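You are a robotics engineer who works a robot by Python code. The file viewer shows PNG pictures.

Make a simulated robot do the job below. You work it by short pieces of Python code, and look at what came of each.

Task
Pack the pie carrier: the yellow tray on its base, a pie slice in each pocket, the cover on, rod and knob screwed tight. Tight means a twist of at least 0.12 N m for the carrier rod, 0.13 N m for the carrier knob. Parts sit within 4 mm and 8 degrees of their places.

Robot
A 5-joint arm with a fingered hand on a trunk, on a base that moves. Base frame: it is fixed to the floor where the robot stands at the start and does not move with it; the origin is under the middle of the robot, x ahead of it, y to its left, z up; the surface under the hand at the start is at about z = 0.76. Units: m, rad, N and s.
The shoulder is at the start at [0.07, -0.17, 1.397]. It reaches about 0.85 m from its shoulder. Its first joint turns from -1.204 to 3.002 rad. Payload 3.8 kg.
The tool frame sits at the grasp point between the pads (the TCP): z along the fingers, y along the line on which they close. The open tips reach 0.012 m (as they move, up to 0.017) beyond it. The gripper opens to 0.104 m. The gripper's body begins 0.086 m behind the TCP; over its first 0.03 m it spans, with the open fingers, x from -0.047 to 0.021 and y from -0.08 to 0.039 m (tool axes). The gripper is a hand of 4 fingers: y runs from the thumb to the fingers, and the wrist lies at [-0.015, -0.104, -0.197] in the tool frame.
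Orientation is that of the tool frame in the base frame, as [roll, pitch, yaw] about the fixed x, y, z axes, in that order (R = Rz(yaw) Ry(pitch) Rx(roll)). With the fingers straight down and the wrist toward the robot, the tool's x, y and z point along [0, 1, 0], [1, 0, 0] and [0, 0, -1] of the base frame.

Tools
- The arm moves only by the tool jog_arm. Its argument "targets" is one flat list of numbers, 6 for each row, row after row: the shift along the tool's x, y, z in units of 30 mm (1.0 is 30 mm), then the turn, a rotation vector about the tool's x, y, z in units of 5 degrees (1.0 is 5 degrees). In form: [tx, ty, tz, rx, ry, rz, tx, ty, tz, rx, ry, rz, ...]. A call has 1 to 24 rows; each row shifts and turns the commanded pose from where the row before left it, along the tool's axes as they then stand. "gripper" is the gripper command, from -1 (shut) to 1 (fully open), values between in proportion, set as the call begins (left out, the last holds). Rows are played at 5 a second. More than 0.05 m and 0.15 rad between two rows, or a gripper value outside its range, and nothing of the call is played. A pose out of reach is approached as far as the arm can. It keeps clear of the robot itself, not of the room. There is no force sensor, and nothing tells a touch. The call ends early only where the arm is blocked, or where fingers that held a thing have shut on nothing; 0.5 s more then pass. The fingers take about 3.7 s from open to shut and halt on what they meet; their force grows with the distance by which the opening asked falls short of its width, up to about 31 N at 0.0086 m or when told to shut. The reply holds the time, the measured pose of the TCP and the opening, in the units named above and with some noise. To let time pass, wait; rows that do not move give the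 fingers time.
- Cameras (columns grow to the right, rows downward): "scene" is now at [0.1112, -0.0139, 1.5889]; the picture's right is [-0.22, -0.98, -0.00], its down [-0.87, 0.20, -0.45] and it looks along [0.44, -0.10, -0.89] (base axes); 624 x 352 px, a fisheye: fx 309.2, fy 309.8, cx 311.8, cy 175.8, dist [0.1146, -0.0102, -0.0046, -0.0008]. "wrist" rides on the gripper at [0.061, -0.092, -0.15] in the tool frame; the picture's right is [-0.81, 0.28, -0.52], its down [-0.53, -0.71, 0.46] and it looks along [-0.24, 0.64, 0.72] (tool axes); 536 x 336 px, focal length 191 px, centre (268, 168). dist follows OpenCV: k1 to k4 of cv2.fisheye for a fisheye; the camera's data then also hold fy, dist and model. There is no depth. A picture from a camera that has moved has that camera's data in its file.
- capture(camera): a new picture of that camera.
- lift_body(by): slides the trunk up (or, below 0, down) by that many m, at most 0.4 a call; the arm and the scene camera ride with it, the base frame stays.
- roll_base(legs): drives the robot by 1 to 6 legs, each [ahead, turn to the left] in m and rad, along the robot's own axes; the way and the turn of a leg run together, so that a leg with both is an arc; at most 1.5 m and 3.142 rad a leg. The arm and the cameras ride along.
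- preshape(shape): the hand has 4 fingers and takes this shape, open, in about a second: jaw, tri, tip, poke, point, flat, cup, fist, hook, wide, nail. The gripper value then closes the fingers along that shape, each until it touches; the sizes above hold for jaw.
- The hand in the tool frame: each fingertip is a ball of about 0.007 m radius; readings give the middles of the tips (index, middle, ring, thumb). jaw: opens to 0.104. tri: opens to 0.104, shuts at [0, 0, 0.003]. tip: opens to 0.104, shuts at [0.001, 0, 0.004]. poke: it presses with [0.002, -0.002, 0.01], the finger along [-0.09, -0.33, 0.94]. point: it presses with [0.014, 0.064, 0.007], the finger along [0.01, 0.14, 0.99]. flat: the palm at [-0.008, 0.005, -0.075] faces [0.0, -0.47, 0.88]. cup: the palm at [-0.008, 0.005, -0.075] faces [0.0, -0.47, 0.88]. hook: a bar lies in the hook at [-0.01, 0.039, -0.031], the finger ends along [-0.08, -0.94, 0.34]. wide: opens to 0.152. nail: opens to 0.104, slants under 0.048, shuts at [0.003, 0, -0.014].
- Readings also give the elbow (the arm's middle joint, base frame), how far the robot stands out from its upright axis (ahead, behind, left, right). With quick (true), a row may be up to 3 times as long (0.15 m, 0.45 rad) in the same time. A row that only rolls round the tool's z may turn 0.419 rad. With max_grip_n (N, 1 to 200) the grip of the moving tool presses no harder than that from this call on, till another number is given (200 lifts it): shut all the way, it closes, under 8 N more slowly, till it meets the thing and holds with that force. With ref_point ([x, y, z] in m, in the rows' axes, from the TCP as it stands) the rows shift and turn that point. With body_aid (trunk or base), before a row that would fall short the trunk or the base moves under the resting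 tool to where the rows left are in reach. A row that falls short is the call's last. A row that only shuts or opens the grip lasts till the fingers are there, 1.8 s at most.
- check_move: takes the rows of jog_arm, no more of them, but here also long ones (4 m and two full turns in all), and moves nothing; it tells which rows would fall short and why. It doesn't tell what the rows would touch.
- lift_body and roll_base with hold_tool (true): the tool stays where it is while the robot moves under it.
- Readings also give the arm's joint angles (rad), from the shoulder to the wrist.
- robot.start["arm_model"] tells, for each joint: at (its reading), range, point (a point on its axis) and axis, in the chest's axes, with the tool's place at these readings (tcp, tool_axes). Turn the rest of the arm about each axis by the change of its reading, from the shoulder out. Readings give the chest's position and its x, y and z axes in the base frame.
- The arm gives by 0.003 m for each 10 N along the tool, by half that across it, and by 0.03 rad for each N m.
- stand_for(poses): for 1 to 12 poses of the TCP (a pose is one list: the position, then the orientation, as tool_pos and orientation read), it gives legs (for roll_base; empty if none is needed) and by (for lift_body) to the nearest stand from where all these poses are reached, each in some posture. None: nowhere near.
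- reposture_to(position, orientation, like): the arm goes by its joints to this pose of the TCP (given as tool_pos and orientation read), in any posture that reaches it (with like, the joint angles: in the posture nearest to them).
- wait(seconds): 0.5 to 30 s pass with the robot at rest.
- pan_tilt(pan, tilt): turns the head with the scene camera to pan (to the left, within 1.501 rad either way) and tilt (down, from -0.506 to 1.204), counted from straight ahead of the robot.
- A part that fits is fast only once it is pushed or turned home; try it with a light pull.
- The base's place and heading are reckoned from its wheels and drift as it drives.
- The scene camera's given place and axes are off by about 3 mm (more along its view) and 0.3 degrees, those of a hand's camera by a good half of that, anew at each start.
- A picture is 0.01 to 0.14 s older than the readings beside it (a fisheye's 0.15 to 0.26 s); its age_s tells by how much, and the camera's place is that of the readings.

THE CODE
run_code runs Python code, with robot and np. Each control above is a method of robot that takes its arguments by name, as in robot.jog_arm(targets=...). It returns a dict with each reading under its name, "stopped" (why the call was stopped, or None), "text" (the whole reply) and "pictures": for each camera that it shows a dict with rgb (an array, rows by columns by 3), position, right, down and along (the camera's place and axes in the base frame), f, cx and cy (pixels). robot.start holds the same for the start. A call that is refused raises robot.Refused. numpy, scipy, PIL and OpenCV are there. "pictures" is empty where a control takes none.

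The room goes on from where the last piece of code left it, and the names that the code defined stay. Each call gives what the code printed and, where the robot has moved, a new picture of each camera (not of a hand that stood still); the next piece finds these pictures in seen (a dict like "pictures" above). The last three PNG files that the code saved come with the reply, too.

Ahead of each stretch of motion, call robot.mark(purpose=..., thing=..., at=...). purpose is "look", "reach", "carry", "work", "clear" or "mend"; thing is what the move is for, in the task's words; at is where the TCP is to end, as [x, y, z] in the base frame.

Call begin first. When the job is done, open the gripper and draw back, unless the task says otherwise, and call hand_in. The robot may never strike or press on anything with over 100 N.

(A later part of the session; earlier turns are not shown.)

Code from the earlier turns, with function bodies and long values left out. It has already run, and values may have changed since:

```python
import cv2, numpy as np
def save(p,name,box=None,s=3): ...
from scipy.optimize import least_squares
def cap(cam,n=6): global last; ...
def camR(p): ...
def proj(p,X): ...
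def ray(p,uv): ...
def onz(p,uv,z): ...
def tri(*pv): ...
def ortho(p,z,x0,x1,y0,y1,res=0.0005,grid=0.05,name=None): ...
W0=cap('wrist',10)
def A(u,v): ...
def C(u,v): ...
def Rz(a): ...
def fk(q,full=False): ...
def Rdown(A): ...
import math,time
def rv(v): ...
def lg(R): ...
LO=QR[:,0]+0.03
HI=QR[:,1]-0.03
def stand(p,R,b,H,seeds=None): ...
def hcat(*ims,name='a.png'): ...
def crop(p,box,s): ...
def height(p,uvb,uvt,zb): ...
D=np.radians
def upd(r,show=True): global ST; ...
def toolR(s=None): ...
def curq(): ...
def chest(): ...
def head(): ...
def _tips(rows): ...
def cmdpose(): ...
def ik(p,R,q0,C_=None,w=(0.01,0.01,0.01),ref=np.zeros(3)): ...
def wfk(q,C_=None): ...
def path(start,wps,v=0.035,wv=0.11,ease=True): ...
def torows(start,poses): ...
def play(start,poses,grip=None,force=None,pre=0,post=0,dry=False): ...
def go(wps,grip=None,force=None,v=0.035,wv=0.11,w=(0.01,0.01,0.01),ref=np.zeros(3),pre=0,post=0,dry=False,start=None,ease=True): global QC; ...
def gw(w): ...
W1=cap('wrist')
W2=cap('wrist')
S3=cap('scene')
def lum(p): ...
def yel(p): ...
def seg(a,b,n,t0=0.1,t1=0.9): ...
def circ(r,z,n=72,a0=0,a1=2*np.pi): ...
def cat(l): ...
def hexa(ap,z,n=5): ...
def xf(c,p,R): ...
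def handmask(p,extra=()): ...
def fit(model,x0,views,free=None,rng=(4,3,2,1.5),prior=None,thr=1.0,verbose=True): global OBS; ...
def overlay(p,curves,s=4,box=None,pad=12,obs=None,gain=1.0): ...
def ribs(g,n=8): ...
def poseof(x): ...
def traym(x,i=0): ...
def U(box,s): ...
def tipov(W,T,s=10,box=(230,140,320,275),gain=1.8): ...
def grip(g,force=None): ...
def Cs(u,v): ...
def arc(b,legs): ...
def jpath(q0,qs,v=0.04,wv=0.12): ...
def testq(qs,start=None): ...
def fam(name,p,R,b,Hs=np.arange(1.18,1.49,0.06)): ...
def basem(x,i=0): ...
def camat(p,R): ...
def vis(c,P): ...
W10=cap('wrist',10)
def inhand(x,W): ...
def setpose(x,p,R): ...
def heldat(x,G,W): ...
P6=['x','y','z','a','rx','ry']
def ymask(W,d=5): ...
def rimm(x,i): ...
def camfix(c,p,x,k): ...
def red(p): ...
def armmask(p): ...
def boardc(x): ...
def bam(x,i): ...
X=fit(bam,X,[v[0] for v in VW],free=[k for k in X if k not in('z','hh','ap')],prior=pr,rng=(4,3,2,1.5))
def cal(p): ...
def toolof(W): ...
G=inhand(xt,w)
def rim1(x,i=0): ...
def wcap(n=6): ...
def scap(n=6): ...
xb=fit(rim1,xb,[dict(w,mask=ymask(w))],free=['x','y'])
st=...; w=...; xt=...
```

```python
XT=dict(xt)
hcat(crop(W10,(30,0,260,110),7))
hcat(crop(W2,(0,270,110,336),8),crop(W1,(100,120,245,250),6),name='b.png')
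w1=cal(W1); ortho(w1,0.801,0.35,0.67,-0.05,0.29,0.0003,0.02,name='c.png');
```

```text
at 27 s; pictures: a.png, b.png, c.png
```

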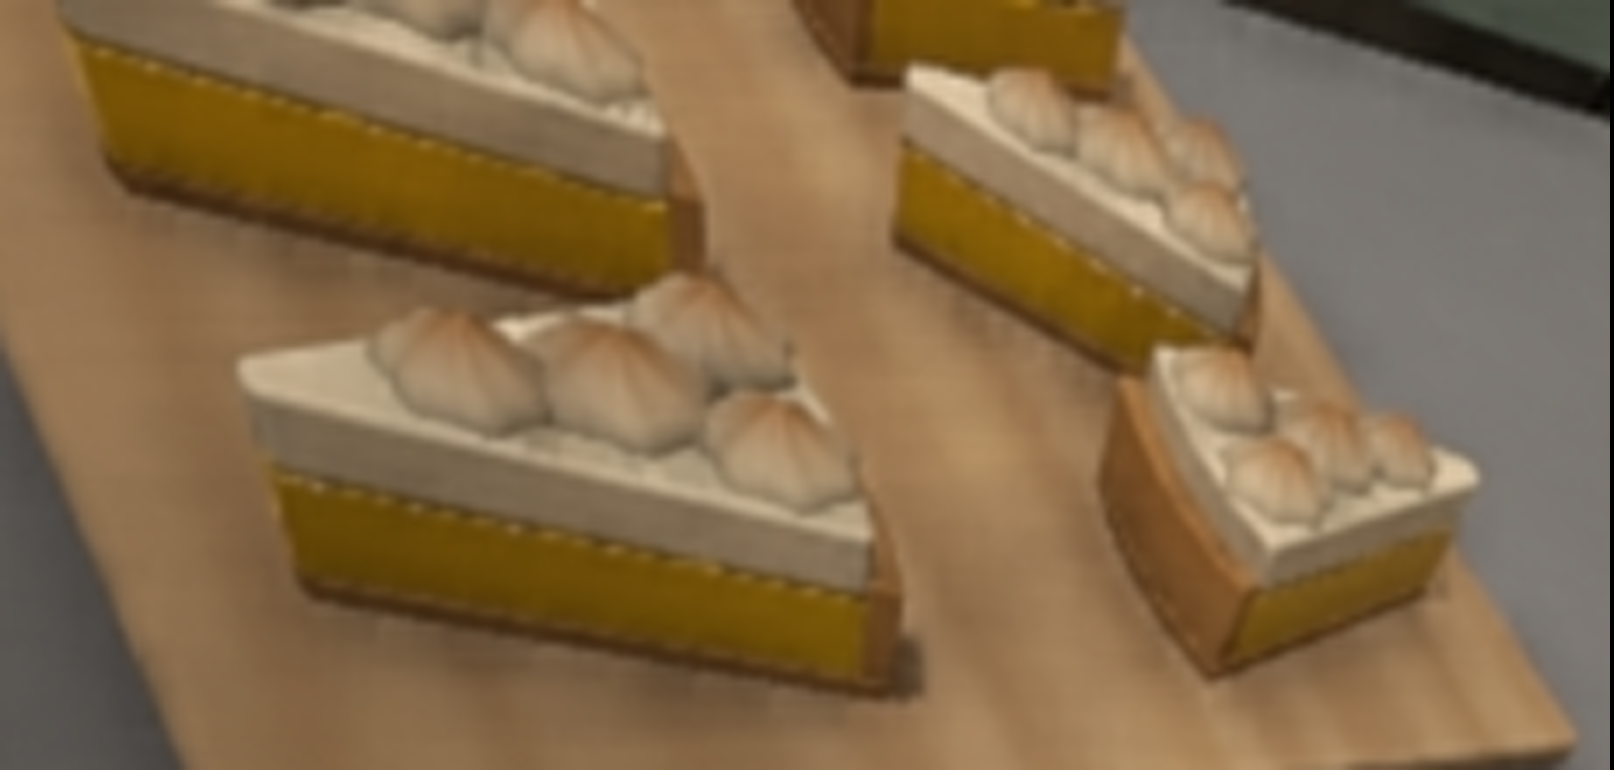

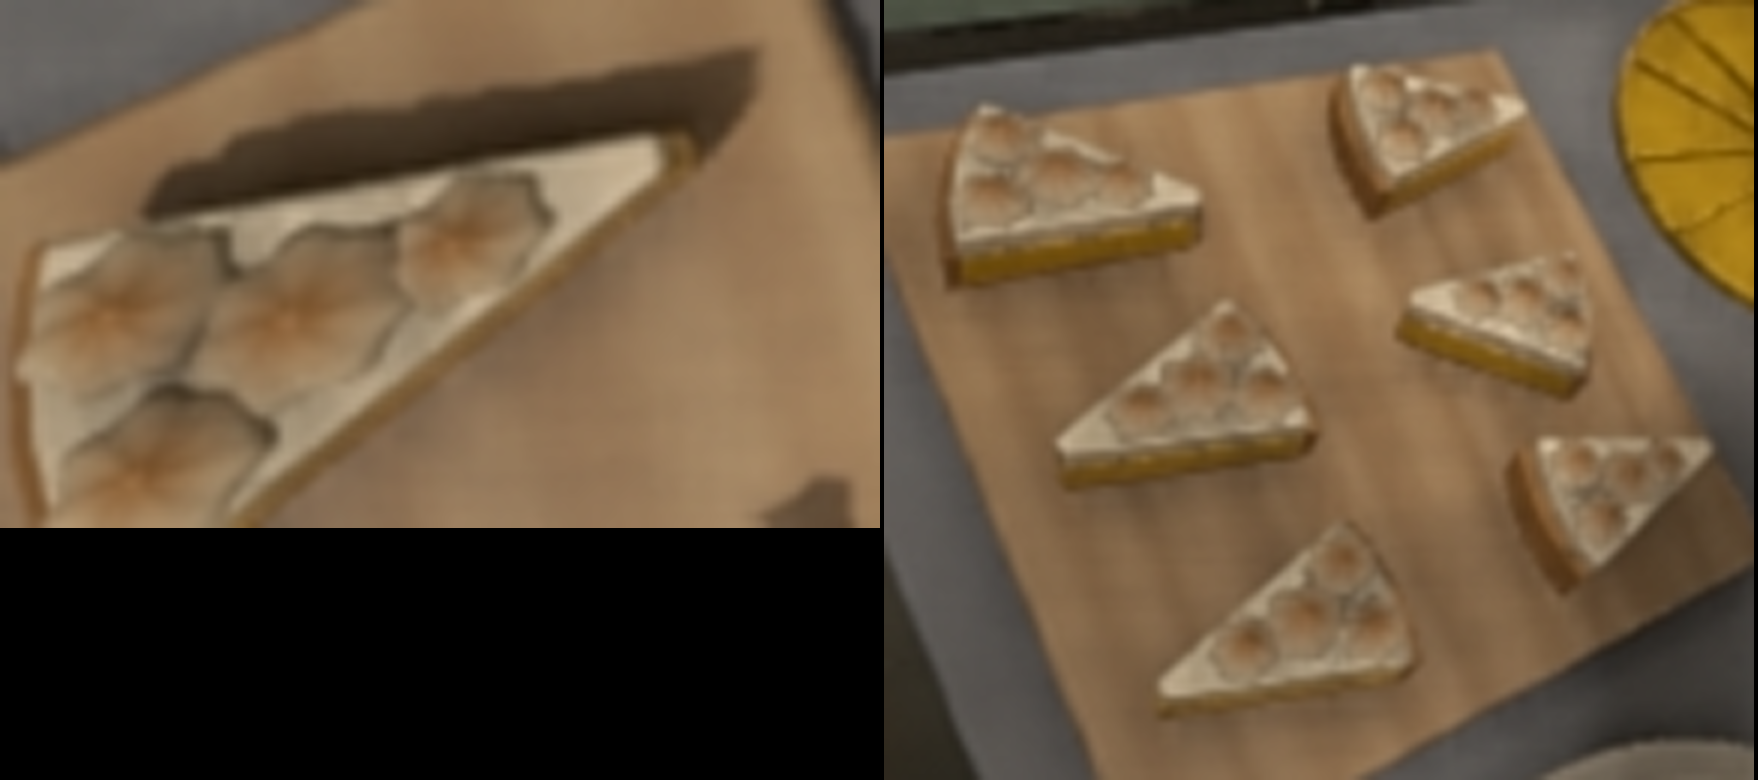

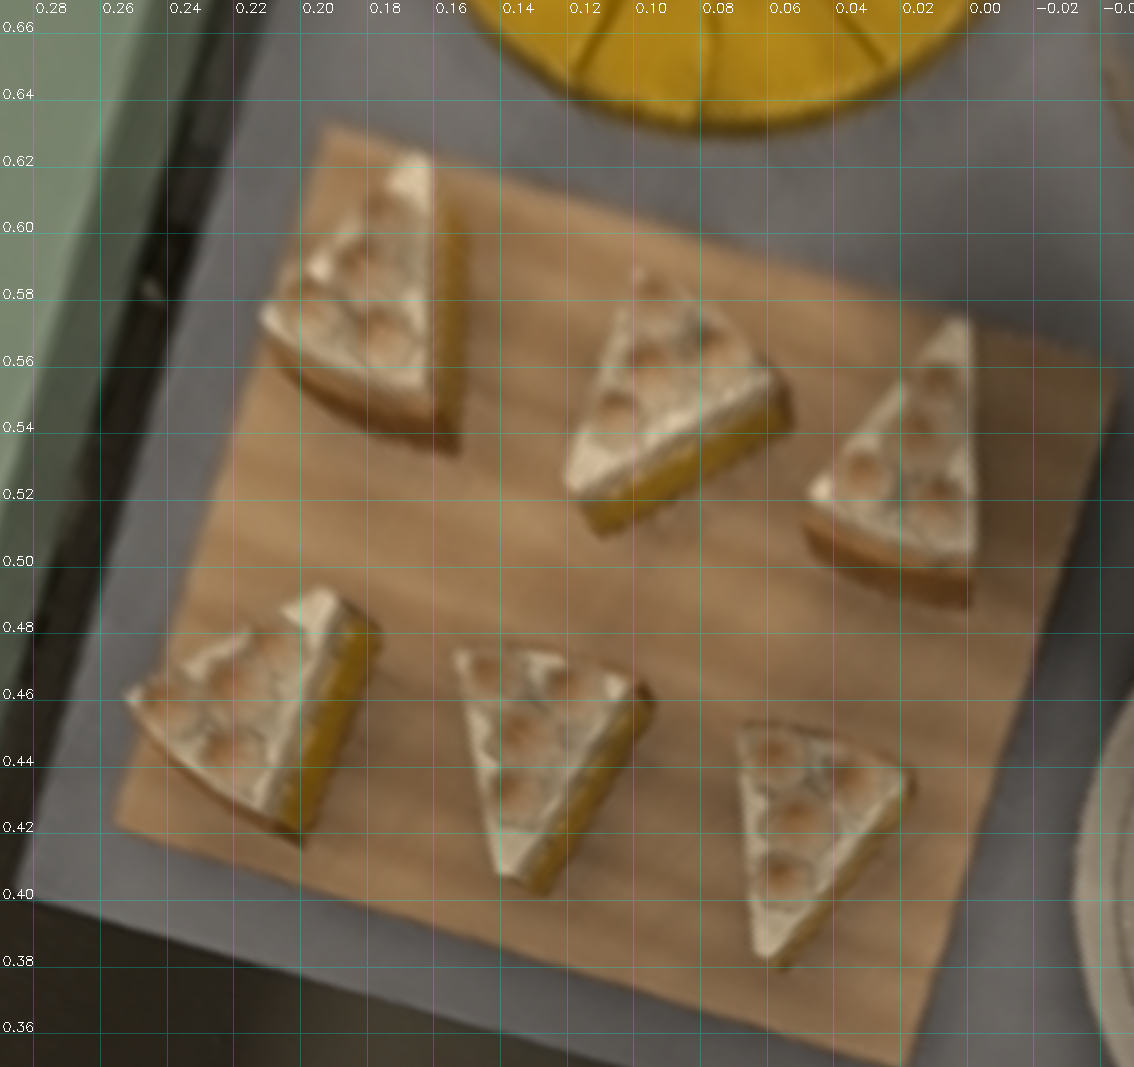

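```python
def blue(p): return 60*np.log(p['rgb'][...,2].astype(float)*0.7+p['rgb'][...,1]*0.3+25)
SG=dict(w=0.0185,t=0.364,xa=0.043,xb=-0.024,xc=-0.028,H=0.026,H1=0.018)
def sarc(xb,z,hw,n=9):
    Rr=0.1; a=np.linspace(np.pi-hw/Rr,np.pi+hw/Rr,n); return np.c_[xb+Rr+Rr*np.cos(a),Rr*np.sin(a),np.full(n,z)],np.c_[-np.sin(a),np.cos(a),0*a]
def sside(g,s,z,n=12):
    a=[g['xa'],s*(g['w']-g['t']*g['xa']),z]; b=[-0.02,s*(g['w']+g['t']*0.02),z]
    return seg(a,b,n,.05,.97) if s>0 else seg(b,a,n,.03,.95)
def slicec(g,p,R,cl,bottom=True):
    o=[]
    for s in (1,-1):
        v=(cl-[0,s*g['w'],0])@np.array([0.342,s*0.94,0])/cl[2]
        if v<0.03 or v>0.3: o.append((*sside(g,s,g['H']),'in',blue))
        if v>0.03: o.append((*sside(g,s,g['H1']),'in',blue))
        if v>0.2 and bottom: o.append((*sside(g,s,0),'out',blue))
    vb=(-0.026-cl[0])/cl[2]
    o.append((*sarc(g['xb'],g['H'] if vb<0.05 else g['H1']+0.002,0.023),'in',blue))
    if vb>0.15 and bottom: o.append((*sarc(g['xc'],0,0.023),'out',blue))
    z=g['H'] if (cl[0]-0.043)/cl[2]<0.05 else g['H1']
    o.append((*seg([g['xa'],-0.001,z],[g['xa'],0.001,z],4,0,1),'in',blue))
    return [(*xf(c,p,R),c[2],c[3]) for c in o]
def slicemodel(x0,views,bottom=True):
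    p0,R0=poseof(x0); cls=[R0.T@(v['position']-p0) for v in views]
    return lambda x,i=0: slicec(SG,*poseof(x),cls[i],bottom)
def o2(u,v): return np.array([0.67-v*0.0003,0.29-u*0.0003])
init={1:((417,152),(261,315),(428,392)),2:((568,487),(638,268),(780,376)),3:((960,317),(808,491),(976,553)),4:((328,590),(124,695),(265,812)),5:((507,876),(455,651),(632,685)),6:((763,957),(737,730),(908,778))}
XS=dict(SG,z=0.775)
for k,(a,b1,b2) in init.items():
    a=o2(*a); m=(o2(*b1)+o2(*b2))/2; d=(a-m)/np.linalg.norm(a-m); c=a-0.043*d
    XS.update({'x%d'%k:c[0],'y%d'%k:c[1],'a%d'%k:np.degrees(math.atan2(d[1],d[0]))})
def movecam(p,dx,dy,da):  # express a picture in the frame in which points X map to Rz(da)X+d
    p=dict(p); Z=Rz(da); p['position']=Z.T@(p['position']-[dx,dy,0])
    for k in['right','down','along']: p[k]=Z.T@p[k]
    return p
vs=[movecam(cal(W0),X['dx0'],X['dy0'],X['da0']),cal(W1),cal(W2),movecam(cal(W10),X['dx2'],X['dy2'],X['da2']),cal(dict(S3,mask=np.zeros((352,624),np.uint8)))]
X0_=dict(XS)
def allsl(x,i):
    o=[]
    for k in init:
        cl=Rz(D(X0_['a%d'%k])).T@(vs[i]['position']-[X0_['x%d'%k],X0_['y%d'%k],0.775])
        if i==2 and k!=1: continue
        o+=slicec(dict(x,w=x['w']),np.array([x['x%d'%k],x['y%d'%k],x['z']]),Rz(D(x['a%d'%k])),cl)
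    return o
XS=fit(allsl,XS,vs,rng=(3,2,1.5))
hcat(overlay(vs[1],allsl(XS,1),6),overlay(vs[0],allsl(XS,0),5));hcat(overlay(vs[3],allsl(XS,3),6),name='b.png')
```

```text
Traceback (most recent call last):
  File "code30", line 44, in <module>
    XS=fit(allsl,XS,vs,rng=(3,2,1.5))
  File "code13", line 48, in fit
    s=least_squares(f,[x[k] for k in free],loss='soft_l1',f_scale=0.3,x_scale='jac'); x.update(zip(free,map(float,s.x)))
  File "code13", line 44, in f
    o=[((proj(views[i],ms[i][j][0])-q)*n).sum(1)[ok] for i,j,ok,q,n in obs]
         ~~~~~~~~~~~~~~~~~~~~~~~~~~^~
ValueError: operands could not be broadcast together with shapes (12,2) (9,2)
at 27 s; pictures: none, as the robot has not moved
```

```python
def slicec(g,p,R,cl,bottom=True):
    o=[]
    for s in (1,-1):
        v=(cl-[0,s*0.0185,0])@np.array([0.342,s*0.94,0])/cl[2]
        if v<0.03 or v>0.3: o.append((*sside(g,s,g['H']),'in',blue))
        if v>0.03: o.append((*sside(g,s,g['H1']),'in',blue))
        if v>0.2 and bottom: o.append((*sside(g,s,0),'out',blue))
    vb=(-0.026-cl[0])/cl[2]
    o.append((*sarc(g['xb'],g['H'] if vb<0.05 else g['H1']+0.002,0.023),'in',blue))
    if vb>0.15 and bottom: o.append((*sarc(g['xc'],0,0.023),'out',blue))
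    z=g['H'] if (cl[0]-0.043)/cl[2]<0.05 else g['H1']
    o.append((*seg([g['xa'],-0.001,z],[g['xa'],0.001,z],4,0,1),'in',blue))
    return [(*xf(c,p,R),c[2],c[3]) for c in o]
XS=fit(allsl,XS,vs,rng=(3,2,1.5))
hcat(overlay(vs[1],allsl(XS,1),6),overlay(vs[0],allsl(XS,0),5));hcat(overlay(vs[3],allsl(XS,3),6),name='b.png')
```

```text
w=0.0019(0.0091)  t=0.4080(0.0108)  xa=-0.0032(0.0221)  xb=-0.0688(0.0222)  xc=-0.0741(0.0222)  H=0.0327(0.0001)  H1=0.0227(0.0001)  z=0.7730(0.0001)  x1=0.6234(0.0205)  y1=0.1602(0.0083)  a1=-22.1171(1.1383)  x2=0.5210(0.0169)  y2=0.1185(0.0144)  a2=139.6516(0.7803)  x3=0.5737(0.0207)  y3=-0.0003(0.0079)  a3=-20.8085(0.6947)  x4=0.4926(0.0165)  y4=0.1861(0.0147)  a4=-41.6955(0.8725)  x5=0.4048(0.0218)  y5=0.1369(0.0038)  a5=170.1213(0.7000)  x6=0.3815(0.0213)  y6=0.0610(0.0062)  a6=163.7706(0.9033)
  n/rms [(10, 0.54), (12, 0.17), (11, 0.35), (12, 0.23), (8, 0.47), (9, 0.16), (4, 0.23), (12, 0.1), (12, 0.87), (12, 0.17), (12, 0.07), (9, 0.32), (4, 0.34), (10, 0.14), (12, 1.13), (9, 0.49), (9, 0.2), (4, 0.18), (10, 0.16), (12, 0.11), (12, 0.91), (12, 0.08), (4, 0.33), (12, 0.06), (12, 0.84), (12, 0.14), (12, 0.21), (8, 0.36), (1, 0.27), (12, 0.4), (9, 0.91), (12, 0.44), (12, 0.25), (9, 0.32), (4, 0.75), (10, 0.22), (12, 0.25), (4, 0.11), (12, 0.22), (8, 0.4), (9, 0.23), (4, 0.22), (11, 0.12), (11, 0.54), (12, 0.16), (12, 0.24), (7, 0.44), (3, 0.31), (12, 0.17), (12, 0.35), (9, 0.34), (9, 0.31), (4, 0.11), (12, 0.22), (12, 0.35), (8, 0.54), (12, 0.34), (9, 1.14), (4, 0.11), (12, 0.27), (8, 0.79), (12, 0.22), (12, 0.28), (9, 0.19), (4, 0.21), (12, 0.81), (12, 0.1), (9, 0.51), (4, 0.53), (12, 0.12), (12, 0.45), (5, 0.31), (4, 0.17), (10, 1.07), (3, 0.09), (12, 0.12), (10, 0.11), (12, 0.06), (10, 0.32), (7, 0.49), (4, 0.13), (10, 0.4), (12, 0.14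), (9, 0.58), (12, 0.21), (8, 0.45), (9, 0.12), (4, 0.31), (12, 0.26), (12, 0.18), (5, 0.76), (12, 0.36), (10, 0.31), (12, 0.18), (12, 0.22), (8, 0.73), (4, 0.36), (8, 0.44), (12, 0.57), (12, 0.28), (5, 0.69), (9, 0.25), (4, 0.24), (7, 0.26), (12, 0.26), (12, 0.32), (12, 0.13), (5, 0.58), (4, 1.17), (7, 0.69), (12, 0.25), (5, 0.57), (9, 0.3), (4, 1.16), (10, 0.09), (12, 0.22), (3, 1.19), (12, 0.22), (6, 0.35), (9, 0.57), (4, 0.22), (11, 0.33), (5, 1.18), (12, 0.26), (12, 0.4), (5, 0.67), (1, 1.21), (12, 0.71), (12, 0.99), (12, 0.19), (12, 0.1), (6, 0.45), (4, 1.15)]
at 27 s; pictures: a.png, b.png
```

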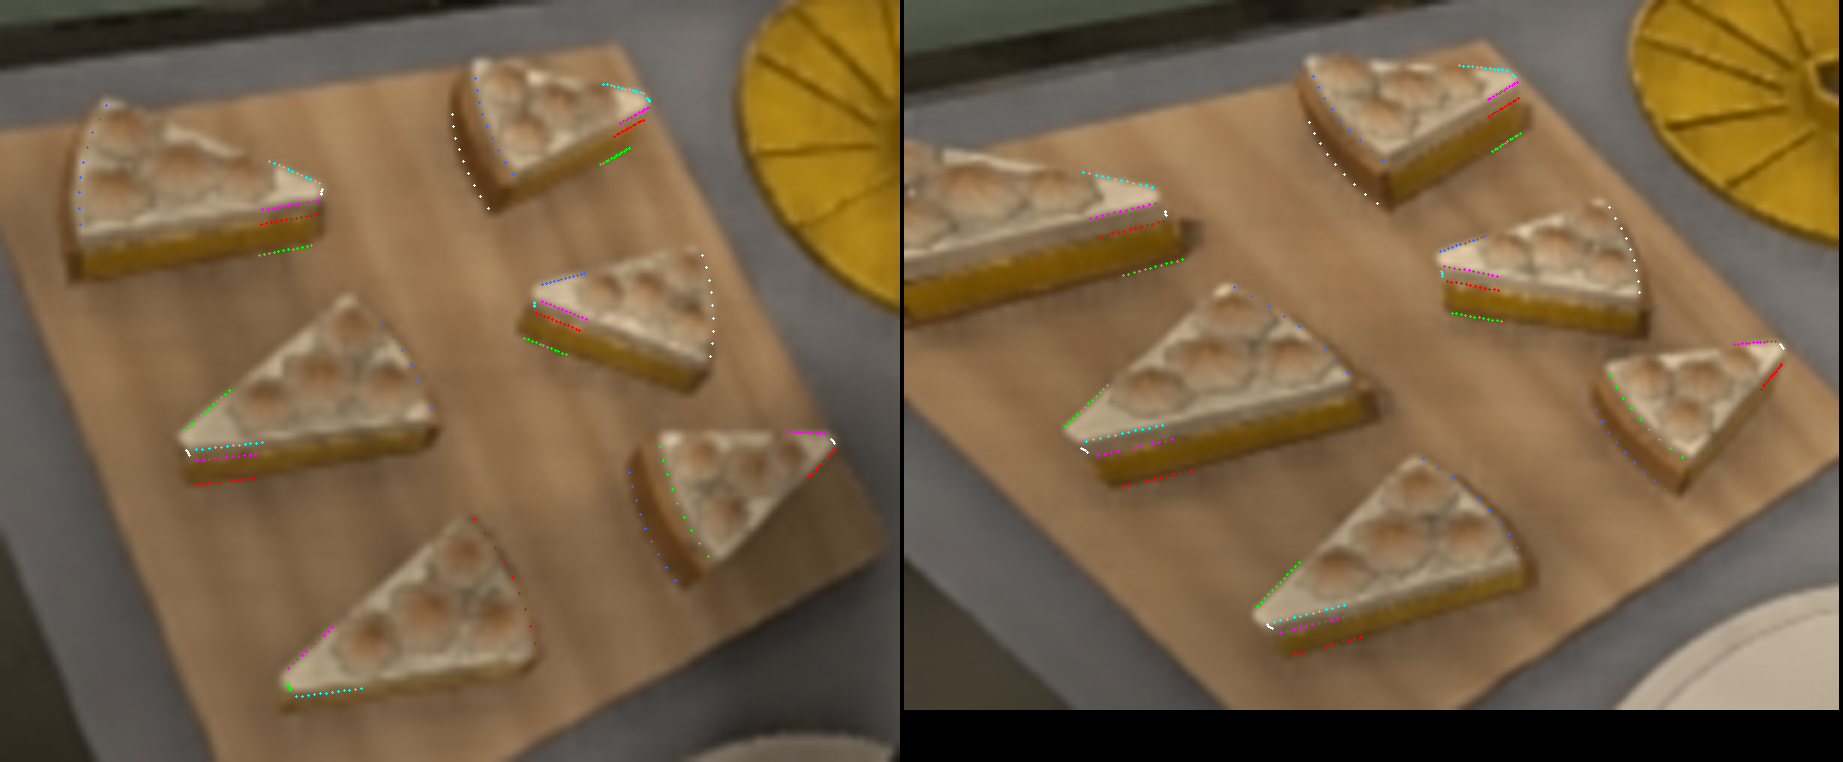

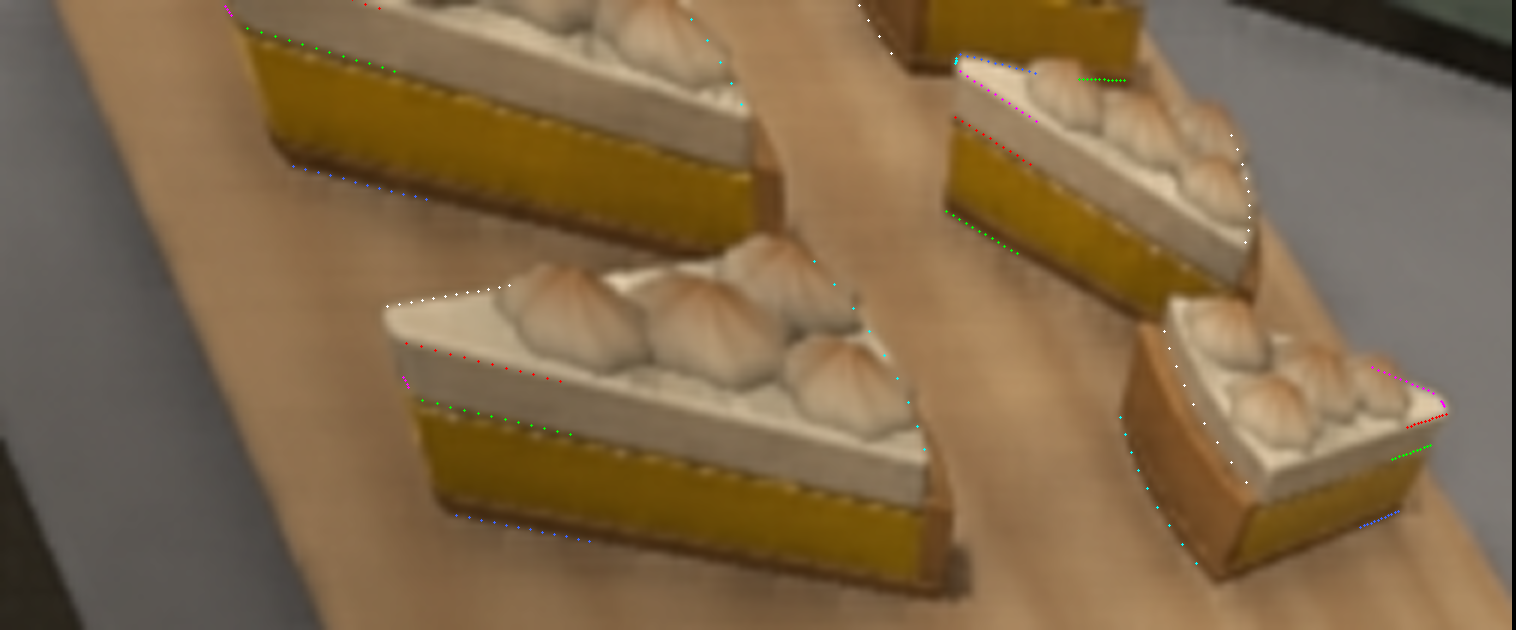

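```python
import io,contextlib
def quiet(f,*a,**k):
    b=io.StringIO()
    with contextlib.redirect_stdout(b): r=f(*a,**k)
    print(b.getvalue().split('\n')[0]); return r
XS=quiet(fit,allsl,dict(X0_,H=0.032,H1=0.0225,z=0.773),vs,free=[k for k in X0_ if k!='xa'],rng=(3,2,1.5,1))
SG={k:XS[k] for k in SG}
hcat(overlay(vs[1],allsl(XS,1),6),overlay(vs[3],allsl(XS,3),4))
Z=Rz(X['da2']); SLI={}
for k in init:
    p=Z@[XS['x%d'%k],XS['y%d'%k],XS['z']]+[X['dx2'],X['dy2'],0]; SLI[k]=dict(x=p[0],y=p[1],z=p[2],a=XS['a%d'%k]+np.degrees(X['da2']))
print(SLI)
```

```text
w=0.0196(0.0001)  t=0.3720(0.0019)  xb=-0.0225(0.0001)  xc=-0.0279(0.0001)  H=0.0325(0.0001)  H1=0.0226(0.0001)  z=0.7733(0.0001)  x1=0.5805(0.0001)  y1=0.1776(0.0001)  a1=-22.0607(0.2240)  x2=0.5564(0.0001)  y2=0.0889(0.0001)  a2=140.7005(0.2389)  x3=0.5301(0.0001)  y3=0.0153(0.0001)  a3=-19.7827(0.2174)  x4=0.4581(0.0001)  y4=0.2163(0.0001)  a4=-40.8855(0.2710)  x5=0.4502(0.0001)  y5=0.1288(0.0001)  a5=169.8334(0.1822)  x6=0.4257(0.0001)  y6=0.0478(0.0001)  a6=163.7205(0.1728)
{1: {'x': np.float64(0.5797368131696337), 'y': np.float64(0.17972959376212777), 'z': np.float64(0.773316850672867), 'a': np.float64(-21.60065640480459)}, 2: {'x': np.float64(0.5563564397651344), 'y': np.float64(0.09085535769603695), 'z': np.float64(0.773316850672867), 'a': np.float64(141.16053916501812)}, 3: {'x': np.float64(0.5306549234789457), 'y': np.float64(0.01704612041731869), 'z': np.float64(0.773316850672867), 'a': np.float64(-19.322704100494626)}, 4: {'x': np.float64(0.4569940266657244), 'y': np.float64(0.21746526795207077), 'z': np.float64(0.773316850672867), 'a': np.float64(-40.42552248685078)}, 5: {'x': np.float64(0.44979262596802816), 'y': np.float64(0.12991598510848862), 'z': np.float64(0.773316850672867), 'a': np.float64(170.2934302752595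)}, 6: {'x': np.float64(0.4259252399829257), 'y': np.float64(0.048772132905869785), 'z': np.float64(0.773316850672867), 'a': np.float64(164.18049327142634)}}
at 27 s; pictures: a.png
```

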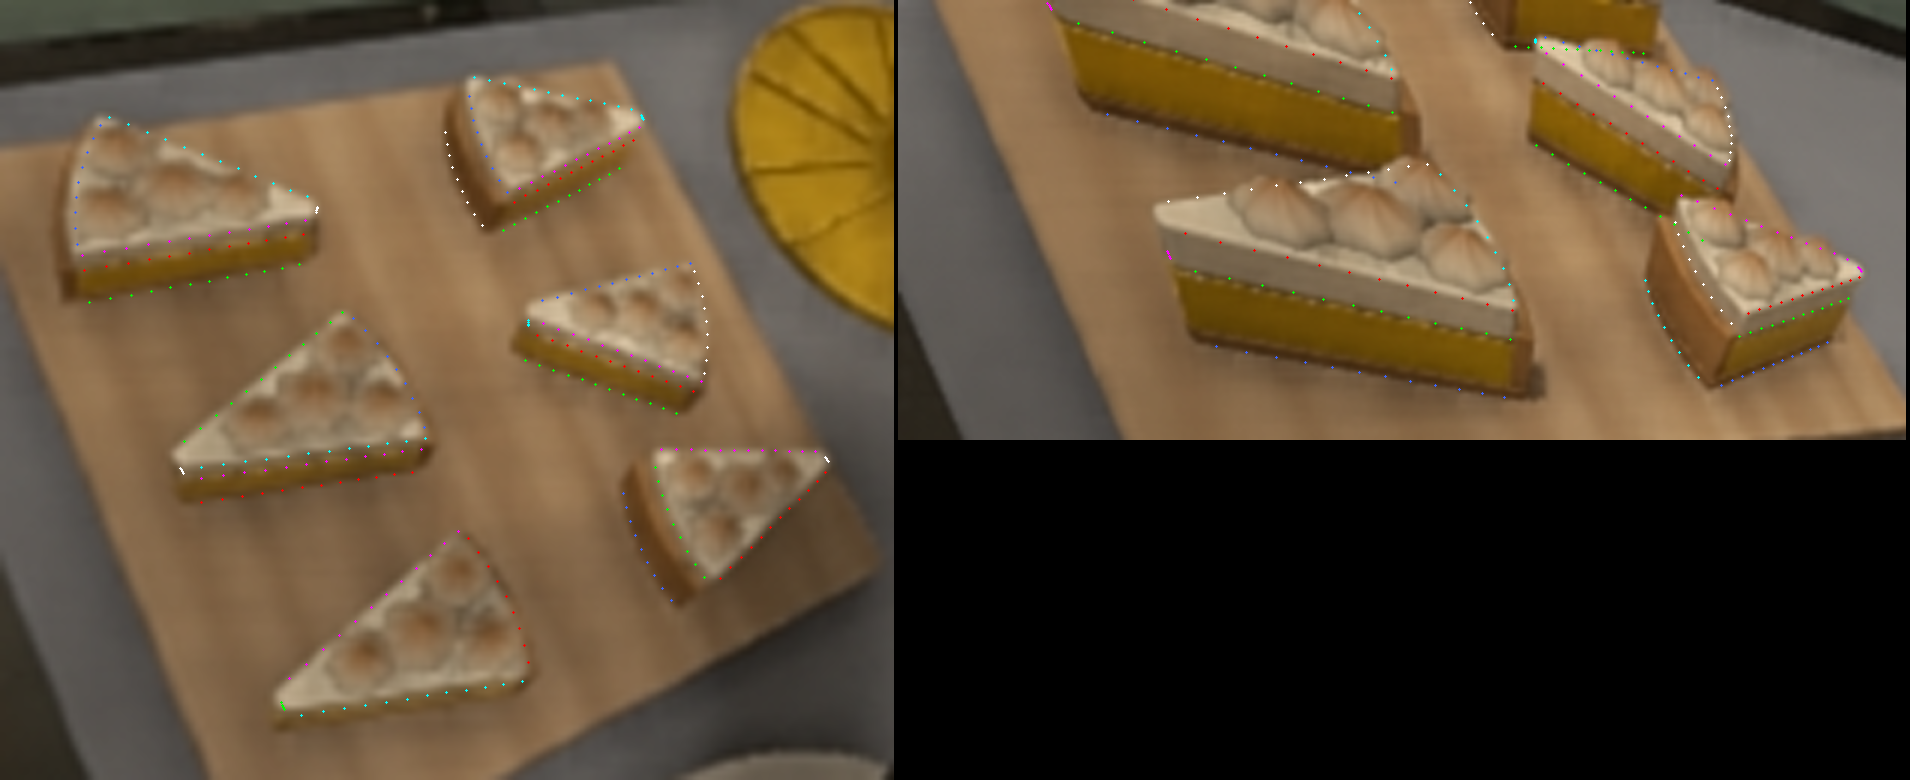

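```python
GZ=0.025
def grasp(side,o,th,be):  # tool pose in slice frame
    R=Rdown(D(side*(90-o)))@rv([D(be),0,0])@rv([0,D(th),0])
    c=np.array([-0.001,0,GZ-0.004+0.026*abs(math.sin(D(be)))*0.7])
    return c-R@[0,0,0.004],R
def pocket(k,xt=None):
    xt=xt or XT; a=xt['a']+60*k
    return np.array([xt['x']+0.0755*np.cos(D(a)),xt['y']+0.0755*np.sin(D(a)),xt['z']-0.0027]),Rz(D(a+180))
SEEDS=lambda be:[[0.2,0.1,1.3,-0.8,0,be+0.4],[0.0,0.6,1.5,-1.5,1.7,be+1.0],[0.2,0.3,1.0,-1.8,2.6,be+0.7],[-0.6,0.6,1.6,-0.5,0.9,be+1.0]]
LO2=LO+[0.1,0.33,0.15,0.08,0.06]; HI2=HI-[0.1,1.3,0.12,0.1,0.06]
def solve1(p,R,b,H):
    out=[]; be=math.atan2(p[1]-b[1],p[0]-b[0])
    def f(x):
        pp,RR=fk(x[:5]); Z=Rz(x[5]); return np.r_[Z@pp+[b[0],b[1],H]-p,0.05*lg(Z@RR@R.T)]
    for sd in SEEDS(be):
        s=least_squares(f,sd,bounds=(np.r_[LO2,-1.5],np.r_[HI2,2.2]),max_nfev=40)
        e=np.degrees(np.linalg.norm(s.fun[3:])/0.05)
        if e<22 and not any(np.abs(s.x-o).max()<0.1 for o,_ in out): out.append((s.x,e))
    return out
def pair(sp,pp_,side,b,H,x1,x2,hw=1/40):
    def f(v):
        gp,gR=grasp(side,*v[12:]); r=[]
        for (p,R),x in ((sp,v[:6]),(pp_,v[6:12])):
            pp,RR=fk(x[:5]); Z=Rz(x[5]); r+=[1000*(Z@pp+[b[0],b[1],H]-p-R@gp),300*lg(Z@RR@(R@gR).T)]
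        return np.r_[np.concatenate(r),(v[12]-8)/8,v[13]/10,v[14]/5,np.degrees(v[5]-v[11])*hw,(np.degrees(v[[5,11]])-45)/50]
    s=least_squares(f,np.r_[x1,x2,8,0,0],bounds=(np.r_[LO2-1e-6,-1.6,LO2-1e-6,-1.6,-3,-25,-8],np.r_[HI2+1e-6,2.3,HI2+1e-6,2.3,18,25,8]),x_scale=np.r_[np.ones(12),50,50,50],max_nfev=120)
    return s
def table(b,H,sl,pk):
    c1={(k,s):solve1(poseof(SLI[k])[0]+[0,0,GZ],poseof(SLI[k])[1]@grasp(s,8,0,0)[1],b,H) for k in sl for s in(1,-1)}
    c2={(k,s):solve1(pocket(k)[0]+[0,0,GZ],pocket(k)[1]@grasp(s,8,0,0)[1],b,H) for k in pk for s in(1,-1)}
    for n,c in(('S',c1),('P',c2)):
        for k,v in c.items():
            if v: print(n,k,[('h%.0f e%.0f'%(np.degrees(x[5]),e),np.round(x[:5],1).tolist()) for x,e in v])
    return c1,c2
t=time.time()
for H in (1.377,1.43):
    print('H',H); c1,c2=table((0,0),H,range(1,7),range(6))
print(time.time()-t)
```

```text
H 1.377
S (1, 1) [('h31 e15', [0.4, -0.0, 1.0, -0.8, -0.4]), ('h87 e0', [-0.8, 1.0, 1.3, -0.1, 1.3])]
S (1, -1) [('h65 e3', [0.6, 0.4, 0.5, -1.7, 2.6])]
S (2, 1) [('h44 e7', [0.7, 0.2, 0.5, -1.7, 2.9])]
S (2, -1) [('h24 e18', [0.2, -0.0, 1.3, -1.0, -0.5]), ('h77 e0', [-0.8, 1.0, 1.4, -0.1, 1.2])]
S (3, 1) [('h70 e0', [-0.9, 1.0, 1.5, 0.0, 1.1])]
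S (3, -1) [('h51 e2', [0.2, 0.4, 1.2, -1.9, 2.5])]
S (4, 1) [('h51 e0', [-0.1, 0.1, 1.6, -0.9, 0.2]), ('h71 e0', [-0.4, 0.5, 1.7, -0.8, 0.8])]
S (4, -1) [('h53 e5', [0.6, 0.1, 0.6, -1.9, 2.9])]
S (5, 1) [('h55 e15', [0.1, 0.2, 1.5, -1.9, 2.8])]
S (5, -1) [('h84 e0', [-1.0, 0.9, 1.6, 0.0, 0.9])]
S (6, 1) [('h50 e16', [-0.1, 0.2, 1.7, -1.9, 2.8])]
S (6, -1) [('h75 e0', [-1.0, 0.9, 1.7, -0.0, 0.8])]
P (0, 1) [('h44 e0', [-0.2, 0.5, 1.6, -1.8, 2.2])]
P (0, -1) [('h95 e7', [-1.0, 0.6, 0.5, 1.3, 0.3])]
P (1, 1) [('h73 e7', [-1.0, 0.7, 1.9, -1.2, 2.3])]
P (1, -1) [('h12 e19', [0.2, -0.0, 1.4, -1.9, -2.8])]
P (2, 1) [('h41 e0', [-0.9, 0.6, 1.9, -0.4, 0.6])]
P (2, -1) [('h37 e15', [-0.4, 0.2, 1.9, -1.9, 2.9])]
P (3, -1) [('h66 e1', [-1.0, 0.5, 2.0, -1.5, 2.7])]
P (4, 1) [('h-9 e17', [0.3, -0.0, 1.3, -1.9, -2.9])]
P (4, -1) [('h-13 e2', [-0.2, -0.0, 1.7, -0.9, -0.1]), ('h12 e0', [-0.5, 0.4, 1.9, -0.8, 0.6])]
P (5, 1) [('h16 e12', [0.2, 0.3, 1.3, -1.9, 2.7])]
P (5, -1) [('h46 e0', [-1.0, 1.0, 1.5, 0.2, 0.9])]
H 1.43
S (1, 1) [('h30 e15', [0.5, -0.0, 0.7, -0.6, -0.4]), ('h94 e0', [-0.7, 0.8, 1.0, 0.1, 1.2])]
S (1, -1) [('h68 e12', [0.5, 0.4, 0.5, -1.4, 2.7])]
S (2, 1) [('h47 e15', [0.6, 0.2, 0.5, -1.5, 2.9])]
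S (2, -1) [('h24 e18', [0.3, -0.0, 1.0, -0.7, -0.5]), ('h83 e0', [-0.7, 0.8, 1.2, 0.1, 1.1])]
S (3, 1) [('h77 e0', [-0.8, 0.8, 1.2, 0.2, 1.0])]
S (3, -1) [('h54 e0', [0.2, 0.4, 0.9, -1.7, 2.5])]
S (4, 1) [('h56 e0', [-0.1, 0.2, 1.4, -0.7, 0.3])]
S (4, -1) [('h57 e9', [0.6, 0.1, 0.5, -1.6, 2.9])]
S (5, 1) [('h59 e0', [0.3, 0.2, 1.0, -1.8, 2.8])]
S (5, -1) [('h92 e0', [-0.9, 0.7, 1.3, 0.2, 0.8])]
S (6, 1) [('h52 e0', [0.1, 0.2, 1.2, -1.9, 2.8])]
S (6, -1) [('h82 e0', [-0.9, 0.7, 1.4, 0.1, 0.7])]
P (0, 1) [('h48 e0', [-0.2, 0.5, 1.4, -1.6, 2.3])]
P (0, -1) [('h97 e11', [-1.0, 0.5, 0.5, 1.0, 0.3])]
P (1, 1) [('h85 e9', [-1.0, 0.6, 1.7, -1.0, 2.4])]
P (1, -1) [('h11 e10', [0.5, -0.0, 0.7, -1.8, -2.9])]
P (2, 1) [('h43 e0', [-0.8, 0.5, 1.7, -0.3, 0.6])]
P (2, -1) [('h36 e4', [-0.2, 0.2, 1.5, -1.9, 2.8])]
P (3, 1) [('h98 e4', [-1.0, 0.3, 0.6, 1.1, 0.3])]
P (3, -1) [('h79 e0', [-1.0, 0.4, 1.7, -1.3, 2.8])]
P (4, 1) [('h-9 e8', [0.6, -0.0, 0.5, -1.7, -2.9])]
P (4, -1) [('h8 e0', [-0.3, 0.3, 1.6, -0.7, 0.4])]
P (5, 1) [('h21 e0', [0.3, 0.3, 0.9, -1.8, 2.7])]
P (5, -1) [('h56 e0', [-0.9, 0.8, 1.2, 0.4, 0.8])]
3.6173384189605713
at 27 s; pictures: none, as the robot has not moved
```

```python
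SD=[[0.2,0.1,1.3,-0.8,0],[-0.3,0.6,1.7,-1.5,1.9],[0.2,0.3,1.0,-1.8,2.6],[-0.8,0.8,1.6,-0.2,0.9]]
def cand(p,R,B):
    out=[]; Z=Rz(B[2])
    def f(x):
        pp,RR=fk(x[:5]); return np.r_[Z@pp+[B[0],B[1],x[5]]-p,0.03*lg(Z@RR@R.T),0.01*(x[5]-1.36)]
    for sd in SD:
        s=least_squares(f,sd+[1.36],bounds=(np.r_[LO2,1.2],np.r_[HI2,1.48]),max_nfev=40)
        e=np.degrees(np.linalg.norm(s.fun[3:6])/0.03)
        if e<28 and np.linalg.norm(s.fun[:3])<0.004 and not any(np.abs(s.x-o).max()<0.15 for o,_ in out): out.append((s.x,e))
    return out
def pair2(sp,pp_,side,B,x1,x2):
    Z=Rz(B[2])
    def f(v):
        gp,gR=grasp(side,*v[12:]); r=[]
        for (p,R),x in ((sp,v[:6]),(pp_,v[6:12])):
            pp,RR=fk(x[:5]); r+=[1000*(Z@pp+[B[0],B[1],x[5]]-p-R@gp),200*lg(Z@RR@(R@gR).T)]
        return np.r_[np.concatenate(r),(v[12]-8)/8,v[13]/10,v[14]/5,(v[5]-v[11])/0.06]
    return least_squares(f,np.r_[x1,x2,8,0,0],bounds=(np.r_[LO2-1e-6,1.19,LO2-1e-6,1.19,-3,-25,-8],np.r_[HI2+1e-6,1.481,HI2+1e-6,1.481,18,25,8]),x_scale=np.r_[np.ones(12),50,50,50],max_nfev=60)
def survey(B,sl=range(1,7),pk=range(6),show=True):
    c1={(k,s):cand(poseof(SLI[k])[0]+[0,0,GZ],poseof(SLI[k])[1]@grasp(s,8,0,0)[1],B) for k in sl for s in(1,-1)}
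    c2={(k,s):cand(pocket(k)[0]+[0,0,GZ],pocket(k)[1]@grasp(s,8,0,0)[1],B) for k in pk for s in(1,-1)}
    print('B',np.round(B[:2],3),round(np.degrees(B[2])))
    for n,c in(('S',c1),('P',c2)): print('  ',' | '.join('%s%d%+d '%(n,*k)+','.join('H%.2f e%.0f'%(x[5],e) for x,e in v) for k,v in c.items() if v))
    return c1,c2
for b in [(0,0),(-0.035,-0.03),(0.02,0.02)]:
    for h in (38,45,52,60): survey((b[0],b[1],D(h)))
```

```text
B [0 0] 38
   S1+1 H1.47 e17 | S1-1 H1.26 e21 | S2+1 H1.32 e3 | S2-1 H1.48 e20 | S3+1 H1.48 e25 | S3-1 H1.36 e14 | S5+1 H1.39 e19 | S5-1 H1.22 e26 | S6+1 H1.42 e13
   P0+1 H1.34 e4 | P1+1 H1.24 e5 | P2+1 H1.34 e0 | P2-1 H1.45 e1 | P3-1 H1.28 e5 | P4-1 H1.44 e10 | P5+1 H1.48 e14 | P5-1 H1.33 e0
B [0 0] 45
   S1+1 H1.48 e17 | S1-1 H1.29 e16 | S2+1 H1.35 e23,H1.34 e4 | S2-1 H1.48 e20 | S3+1 H1.48 e23,H1.22 e16 | S3-1 H1.37 e7 | S4+1 H1.36 e1 | S4-1 H1.35 e8 | S5+1 H1.40 e13 | S5-1 H1.48 e28 | S6+1 H1.43 e7 | S6-1 H1.48 e28
   P0+1 H1.39 e0 | P0-1 H1.31 e24 | P1+1 H1.25 e3 | P2+1 H1.44 e1 | P2-1 H1.48 e7 | P3+1 H1.41 e26 | P3-1 H1.28 e2 | P4-1 H1.48 e12 | P5+1 H1.48 e21 | P5-1 H1.37 e0
B [0 0] 52
   S1+1 H1.48 e18 | S1-1 H1.31 e10 | S2+1 H1.38 e23,H1.35 e10 | S2-1 H1.48 e19 | S3+1 H1.27 e8 | S3-1 H1.38 e0 | S4+1 H1.37 e0 | S4-1 H1.37 e5 | S5+1 H1.41 e7 | S5-1 H1.48 e28 | S6+1 H1.43 e0 | S6-1 H1.25 e9
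   P0+1 H1.47 e1 | P0-1 H1.33 e23 | P1+1 H1.26 e2 | P2+1 H1.48 e4 | P2-1 H1.48 e15 | P3+1 H1.43 e22 | P3-1 H1.30 e0 | P4-1 H1.48 e14 | P5-1 H1.41 e0
B [0 0] 60
   S1+1 H1.48 e17 | S1-1 H1.33 e3 | S2+1 H1.41 e25,H1.36 e18 | S2-1 H1.26 e8 | S3+1 H1.31 e0 | S3-1 H1.48 e2 | S4+1 H1.38 e0 | S4-1 H1.41 e19,H1.40 e8 | S5+1 H1.43 e1 | S5-1 H1.48 e26,H1.24 e13 | S6+1 H1.48 e6 | S6-1 H1.29 e1
   P0+1 H1.48 e6 | P0-1 H1.36 e21 | P1+1 H1.28 e2 | P2+1 H1.48 e9 | P2-1 H1.48 e22,H1.48 e24 | P3+1 H1.45 e18 | P3-1 H1.34 e0 | P4-1 H1.48 e17 | P5-1 H1.45 e0
B [-0.035 -0.03 ] 38
   S1+1 H1.42 e16 | S1-1 H1.21 e23 | S2+1 H1.28 e7 | S2-1 H1.48 e20 | S3+1 H1.48 e25 | S3-1 H1.34 e16 | S5+1 H1.36 e20 | S5-1 H1.21 e26 | S6+1 H1.40 e14 | S6-1 H1.48 e28
   P0+1 H1.33 e6 | P1+1 H1.21 e4 | P2+1 H1.26 e0 | P2-1 H1.44 e0 | P3+1 H1.34 e26 | P3-1 H1.29 e7 | P4-1 H1.34 e6 | P5+1 H1.46 e12 | P5-1 H1.31 e4
B [-0.035 -0.03 ] 45
   S1+1 H1.45 e18 | S1-1 H1.23 e18 | S2+1 H1.29 e24,H1.30 e5 | S2-1 H1.48 e20 | S3+1 H1.48 e24 | S3-1 H1.35 e9 | S4+1 H1.36 e0 | S4-1 H1.31 e9 | S5+1 H1.37 e14 | S6+1 H1.41 e7
   P0+1 H1.36 e0 | P1+1 H1.22 e1 | P2+1 H1.38 e0 | P2-1 H1.48 e6 | P3+1 H1.38 e24 | P3-1 H1.29 e3 | P4-1 H1.37 e9 | P5+1 H1.48 e19 | P5-1 H1.35 e0
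B [-0.035 -0.03 ] 52
   S1+1 H1.47 e19 | S1-1 H1.26 e13 | S2+1 H1.32 e24,H1.31 e9 | S2-1 H1.48 e20 | S3+1 H1.48 e22,H1.24 e14 | S3-1 H1.36 e2 | S4+1 H1.38 e1 | S4-1 H1.32 e5 | S5+1 H1.38 e7 | S6+1 H1.42 e1 | S6-1 H1.48 e27,H1.23 e15
   P0+1 H1.45 e1 | P0-1 H1.32 e20 | P1+1 H1.26 e0 | P2+1 H1.48 e2 | P2-1 H1.48 e13 | P3+1 H1.40 e21 | P3-1 H1.32 e0 | P4-1 H1.42 e12 | P5+1 H1.48 e27 | P5-1 H1.39 e0
B [-0.035 -0.03 ] 60
   S1+1 H1.48 e19 | S1-1 H1.28 e6 | S2+1 H1.35 e26,H1.32 e16 | S2-1 H1.48 e18,H1.24 e14 | S3+1 H1.29 e6 | S3-1 H1.44 e2 | S4+1 H1.42 e1 | S4-1 H1.35 e21,H1.34 e6 | S5+1 H1.39 e0 | S5-1 H1.48 e28,H1.22 e18 | S6+1 H1.48 e5 | S6-1 H1.28 e6
   P0+1 H1.48 e5 | P0-1 H1.33 e18 | P1+1 H1.29 e0 | P2+1 H1.48 e7 | P2-1 H1.48 e23,H1.48 e23 | P3+1 H1.43 e17 | P3-1 H1.37 e0 | P4-1 H1.47 e14 | P5-1 H1.43 e0
B [0.02 0.02] 38
   S1+1 H1.48 e17 | S1-1 H1.30 e21 | S2+1 H1.35 e2 | S2-1 H1.48 e20 | S3+1 H1.48 e25 | S3-1 H1.38 e13 | S5+1 H1.40 e19 | S5-1 H1.23 e27 | S6+1 H1.43 e13
   P0+1 H1.34 e2 | P1+1 H1.26 e6 | P2+1 H1.38 e0 | P2-1 H1.47 e1 | P3-1 H1.28 e5 | P4-1 H1.48 e11 | P5+1 H1.48 e16 | P5-1 H1.35 e0
B [0.02 0.02] 45
   S1+1 H1.48 e18 | S1-1 H1.32 e15 | S2+1 H1.39 e23,H1.37 e5 | S2-1 H1.48 e20 | S3+1 H1.48 e23,H1.24 e12 | S3-1 H1.38 e6 | S4+1 H1.35 e1 | S4-1 H1.39 e8 | S5+1 H1.41 e13 | S5-1 H1.48 e28 | S6+1 H1.43 e6 | S6-1 H1.48 e27,H1.22 e13
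   P0+1 H1.40 e0 | P0-1 H1.31 e25 | P1+1 H1.26 e5 | P2+1 H1.47 e1 | P2-1 H1.48 e8 | P3+1 H1.42 e27 | P3-1 H1.28 e2 | P4-1 H1.48 e13 | P5+1 H1.48 e23 | P5-1 H1.38 e0
B [0.02 0.02] 52
   S1+1 H1.48 e18 | S1-1 H1.34 e9 | S2+1 H1.41 e23,H1.39 e12 | S2-1 H1.48 e18,H1.22 e13 | S3+1 H1.28 e5 | S3-1 H1.41 e0 | S4+1 H1.36 e0 | S4-1 H1.39 e5 | S5+1 H1.42 e6 | S5-1 H1.48 e27 | S6+1 H1.44 e1 | S6-1 H1.26 e6
   P0+1 H1.48 e1 | P0-1 H1.35 e25 | P1+1 H1.27 e4 | P2+1 H1.48 e5 | P2-1 H1.48 e15 | P3+1 H1.44 e23 | P3-1 H1.31 e2 | P4-1 H1.48 e16 | P5-1 H1.42 e0
B [0.02 0.02] 60
   S1+1 H1.48 e17 | S1-1 H1.35 e1 | S2+1 H1.44 e25,H1.40 e20 | S2-1 H1.28 e5 | S3+1 H1.33 e0 | S3-1 H1.48 e4 | S4+1 H1.36 e0 | S4-1 H1.43 e18,H1.43 e9 | S5+1 H1.44 e1 | S5-1 H1.25 e10 | S6+1 H1.48 e7 | S6-1 H1.31 e3
   P0+1 H1.48 e6 | P0-1 H1.38 e23 | P1+1 H1.30 e6 | P2+1 H1.48 e10 | P2-1 H1.48 e21,H1.48 e25 | P3+1 H1.45 e19 | P3-1 H1.37 e3 | P4-1 H1.48 e18 | P5-1 H1.46 e0
at 27 s; pictures: none, as the robot has not moved
```

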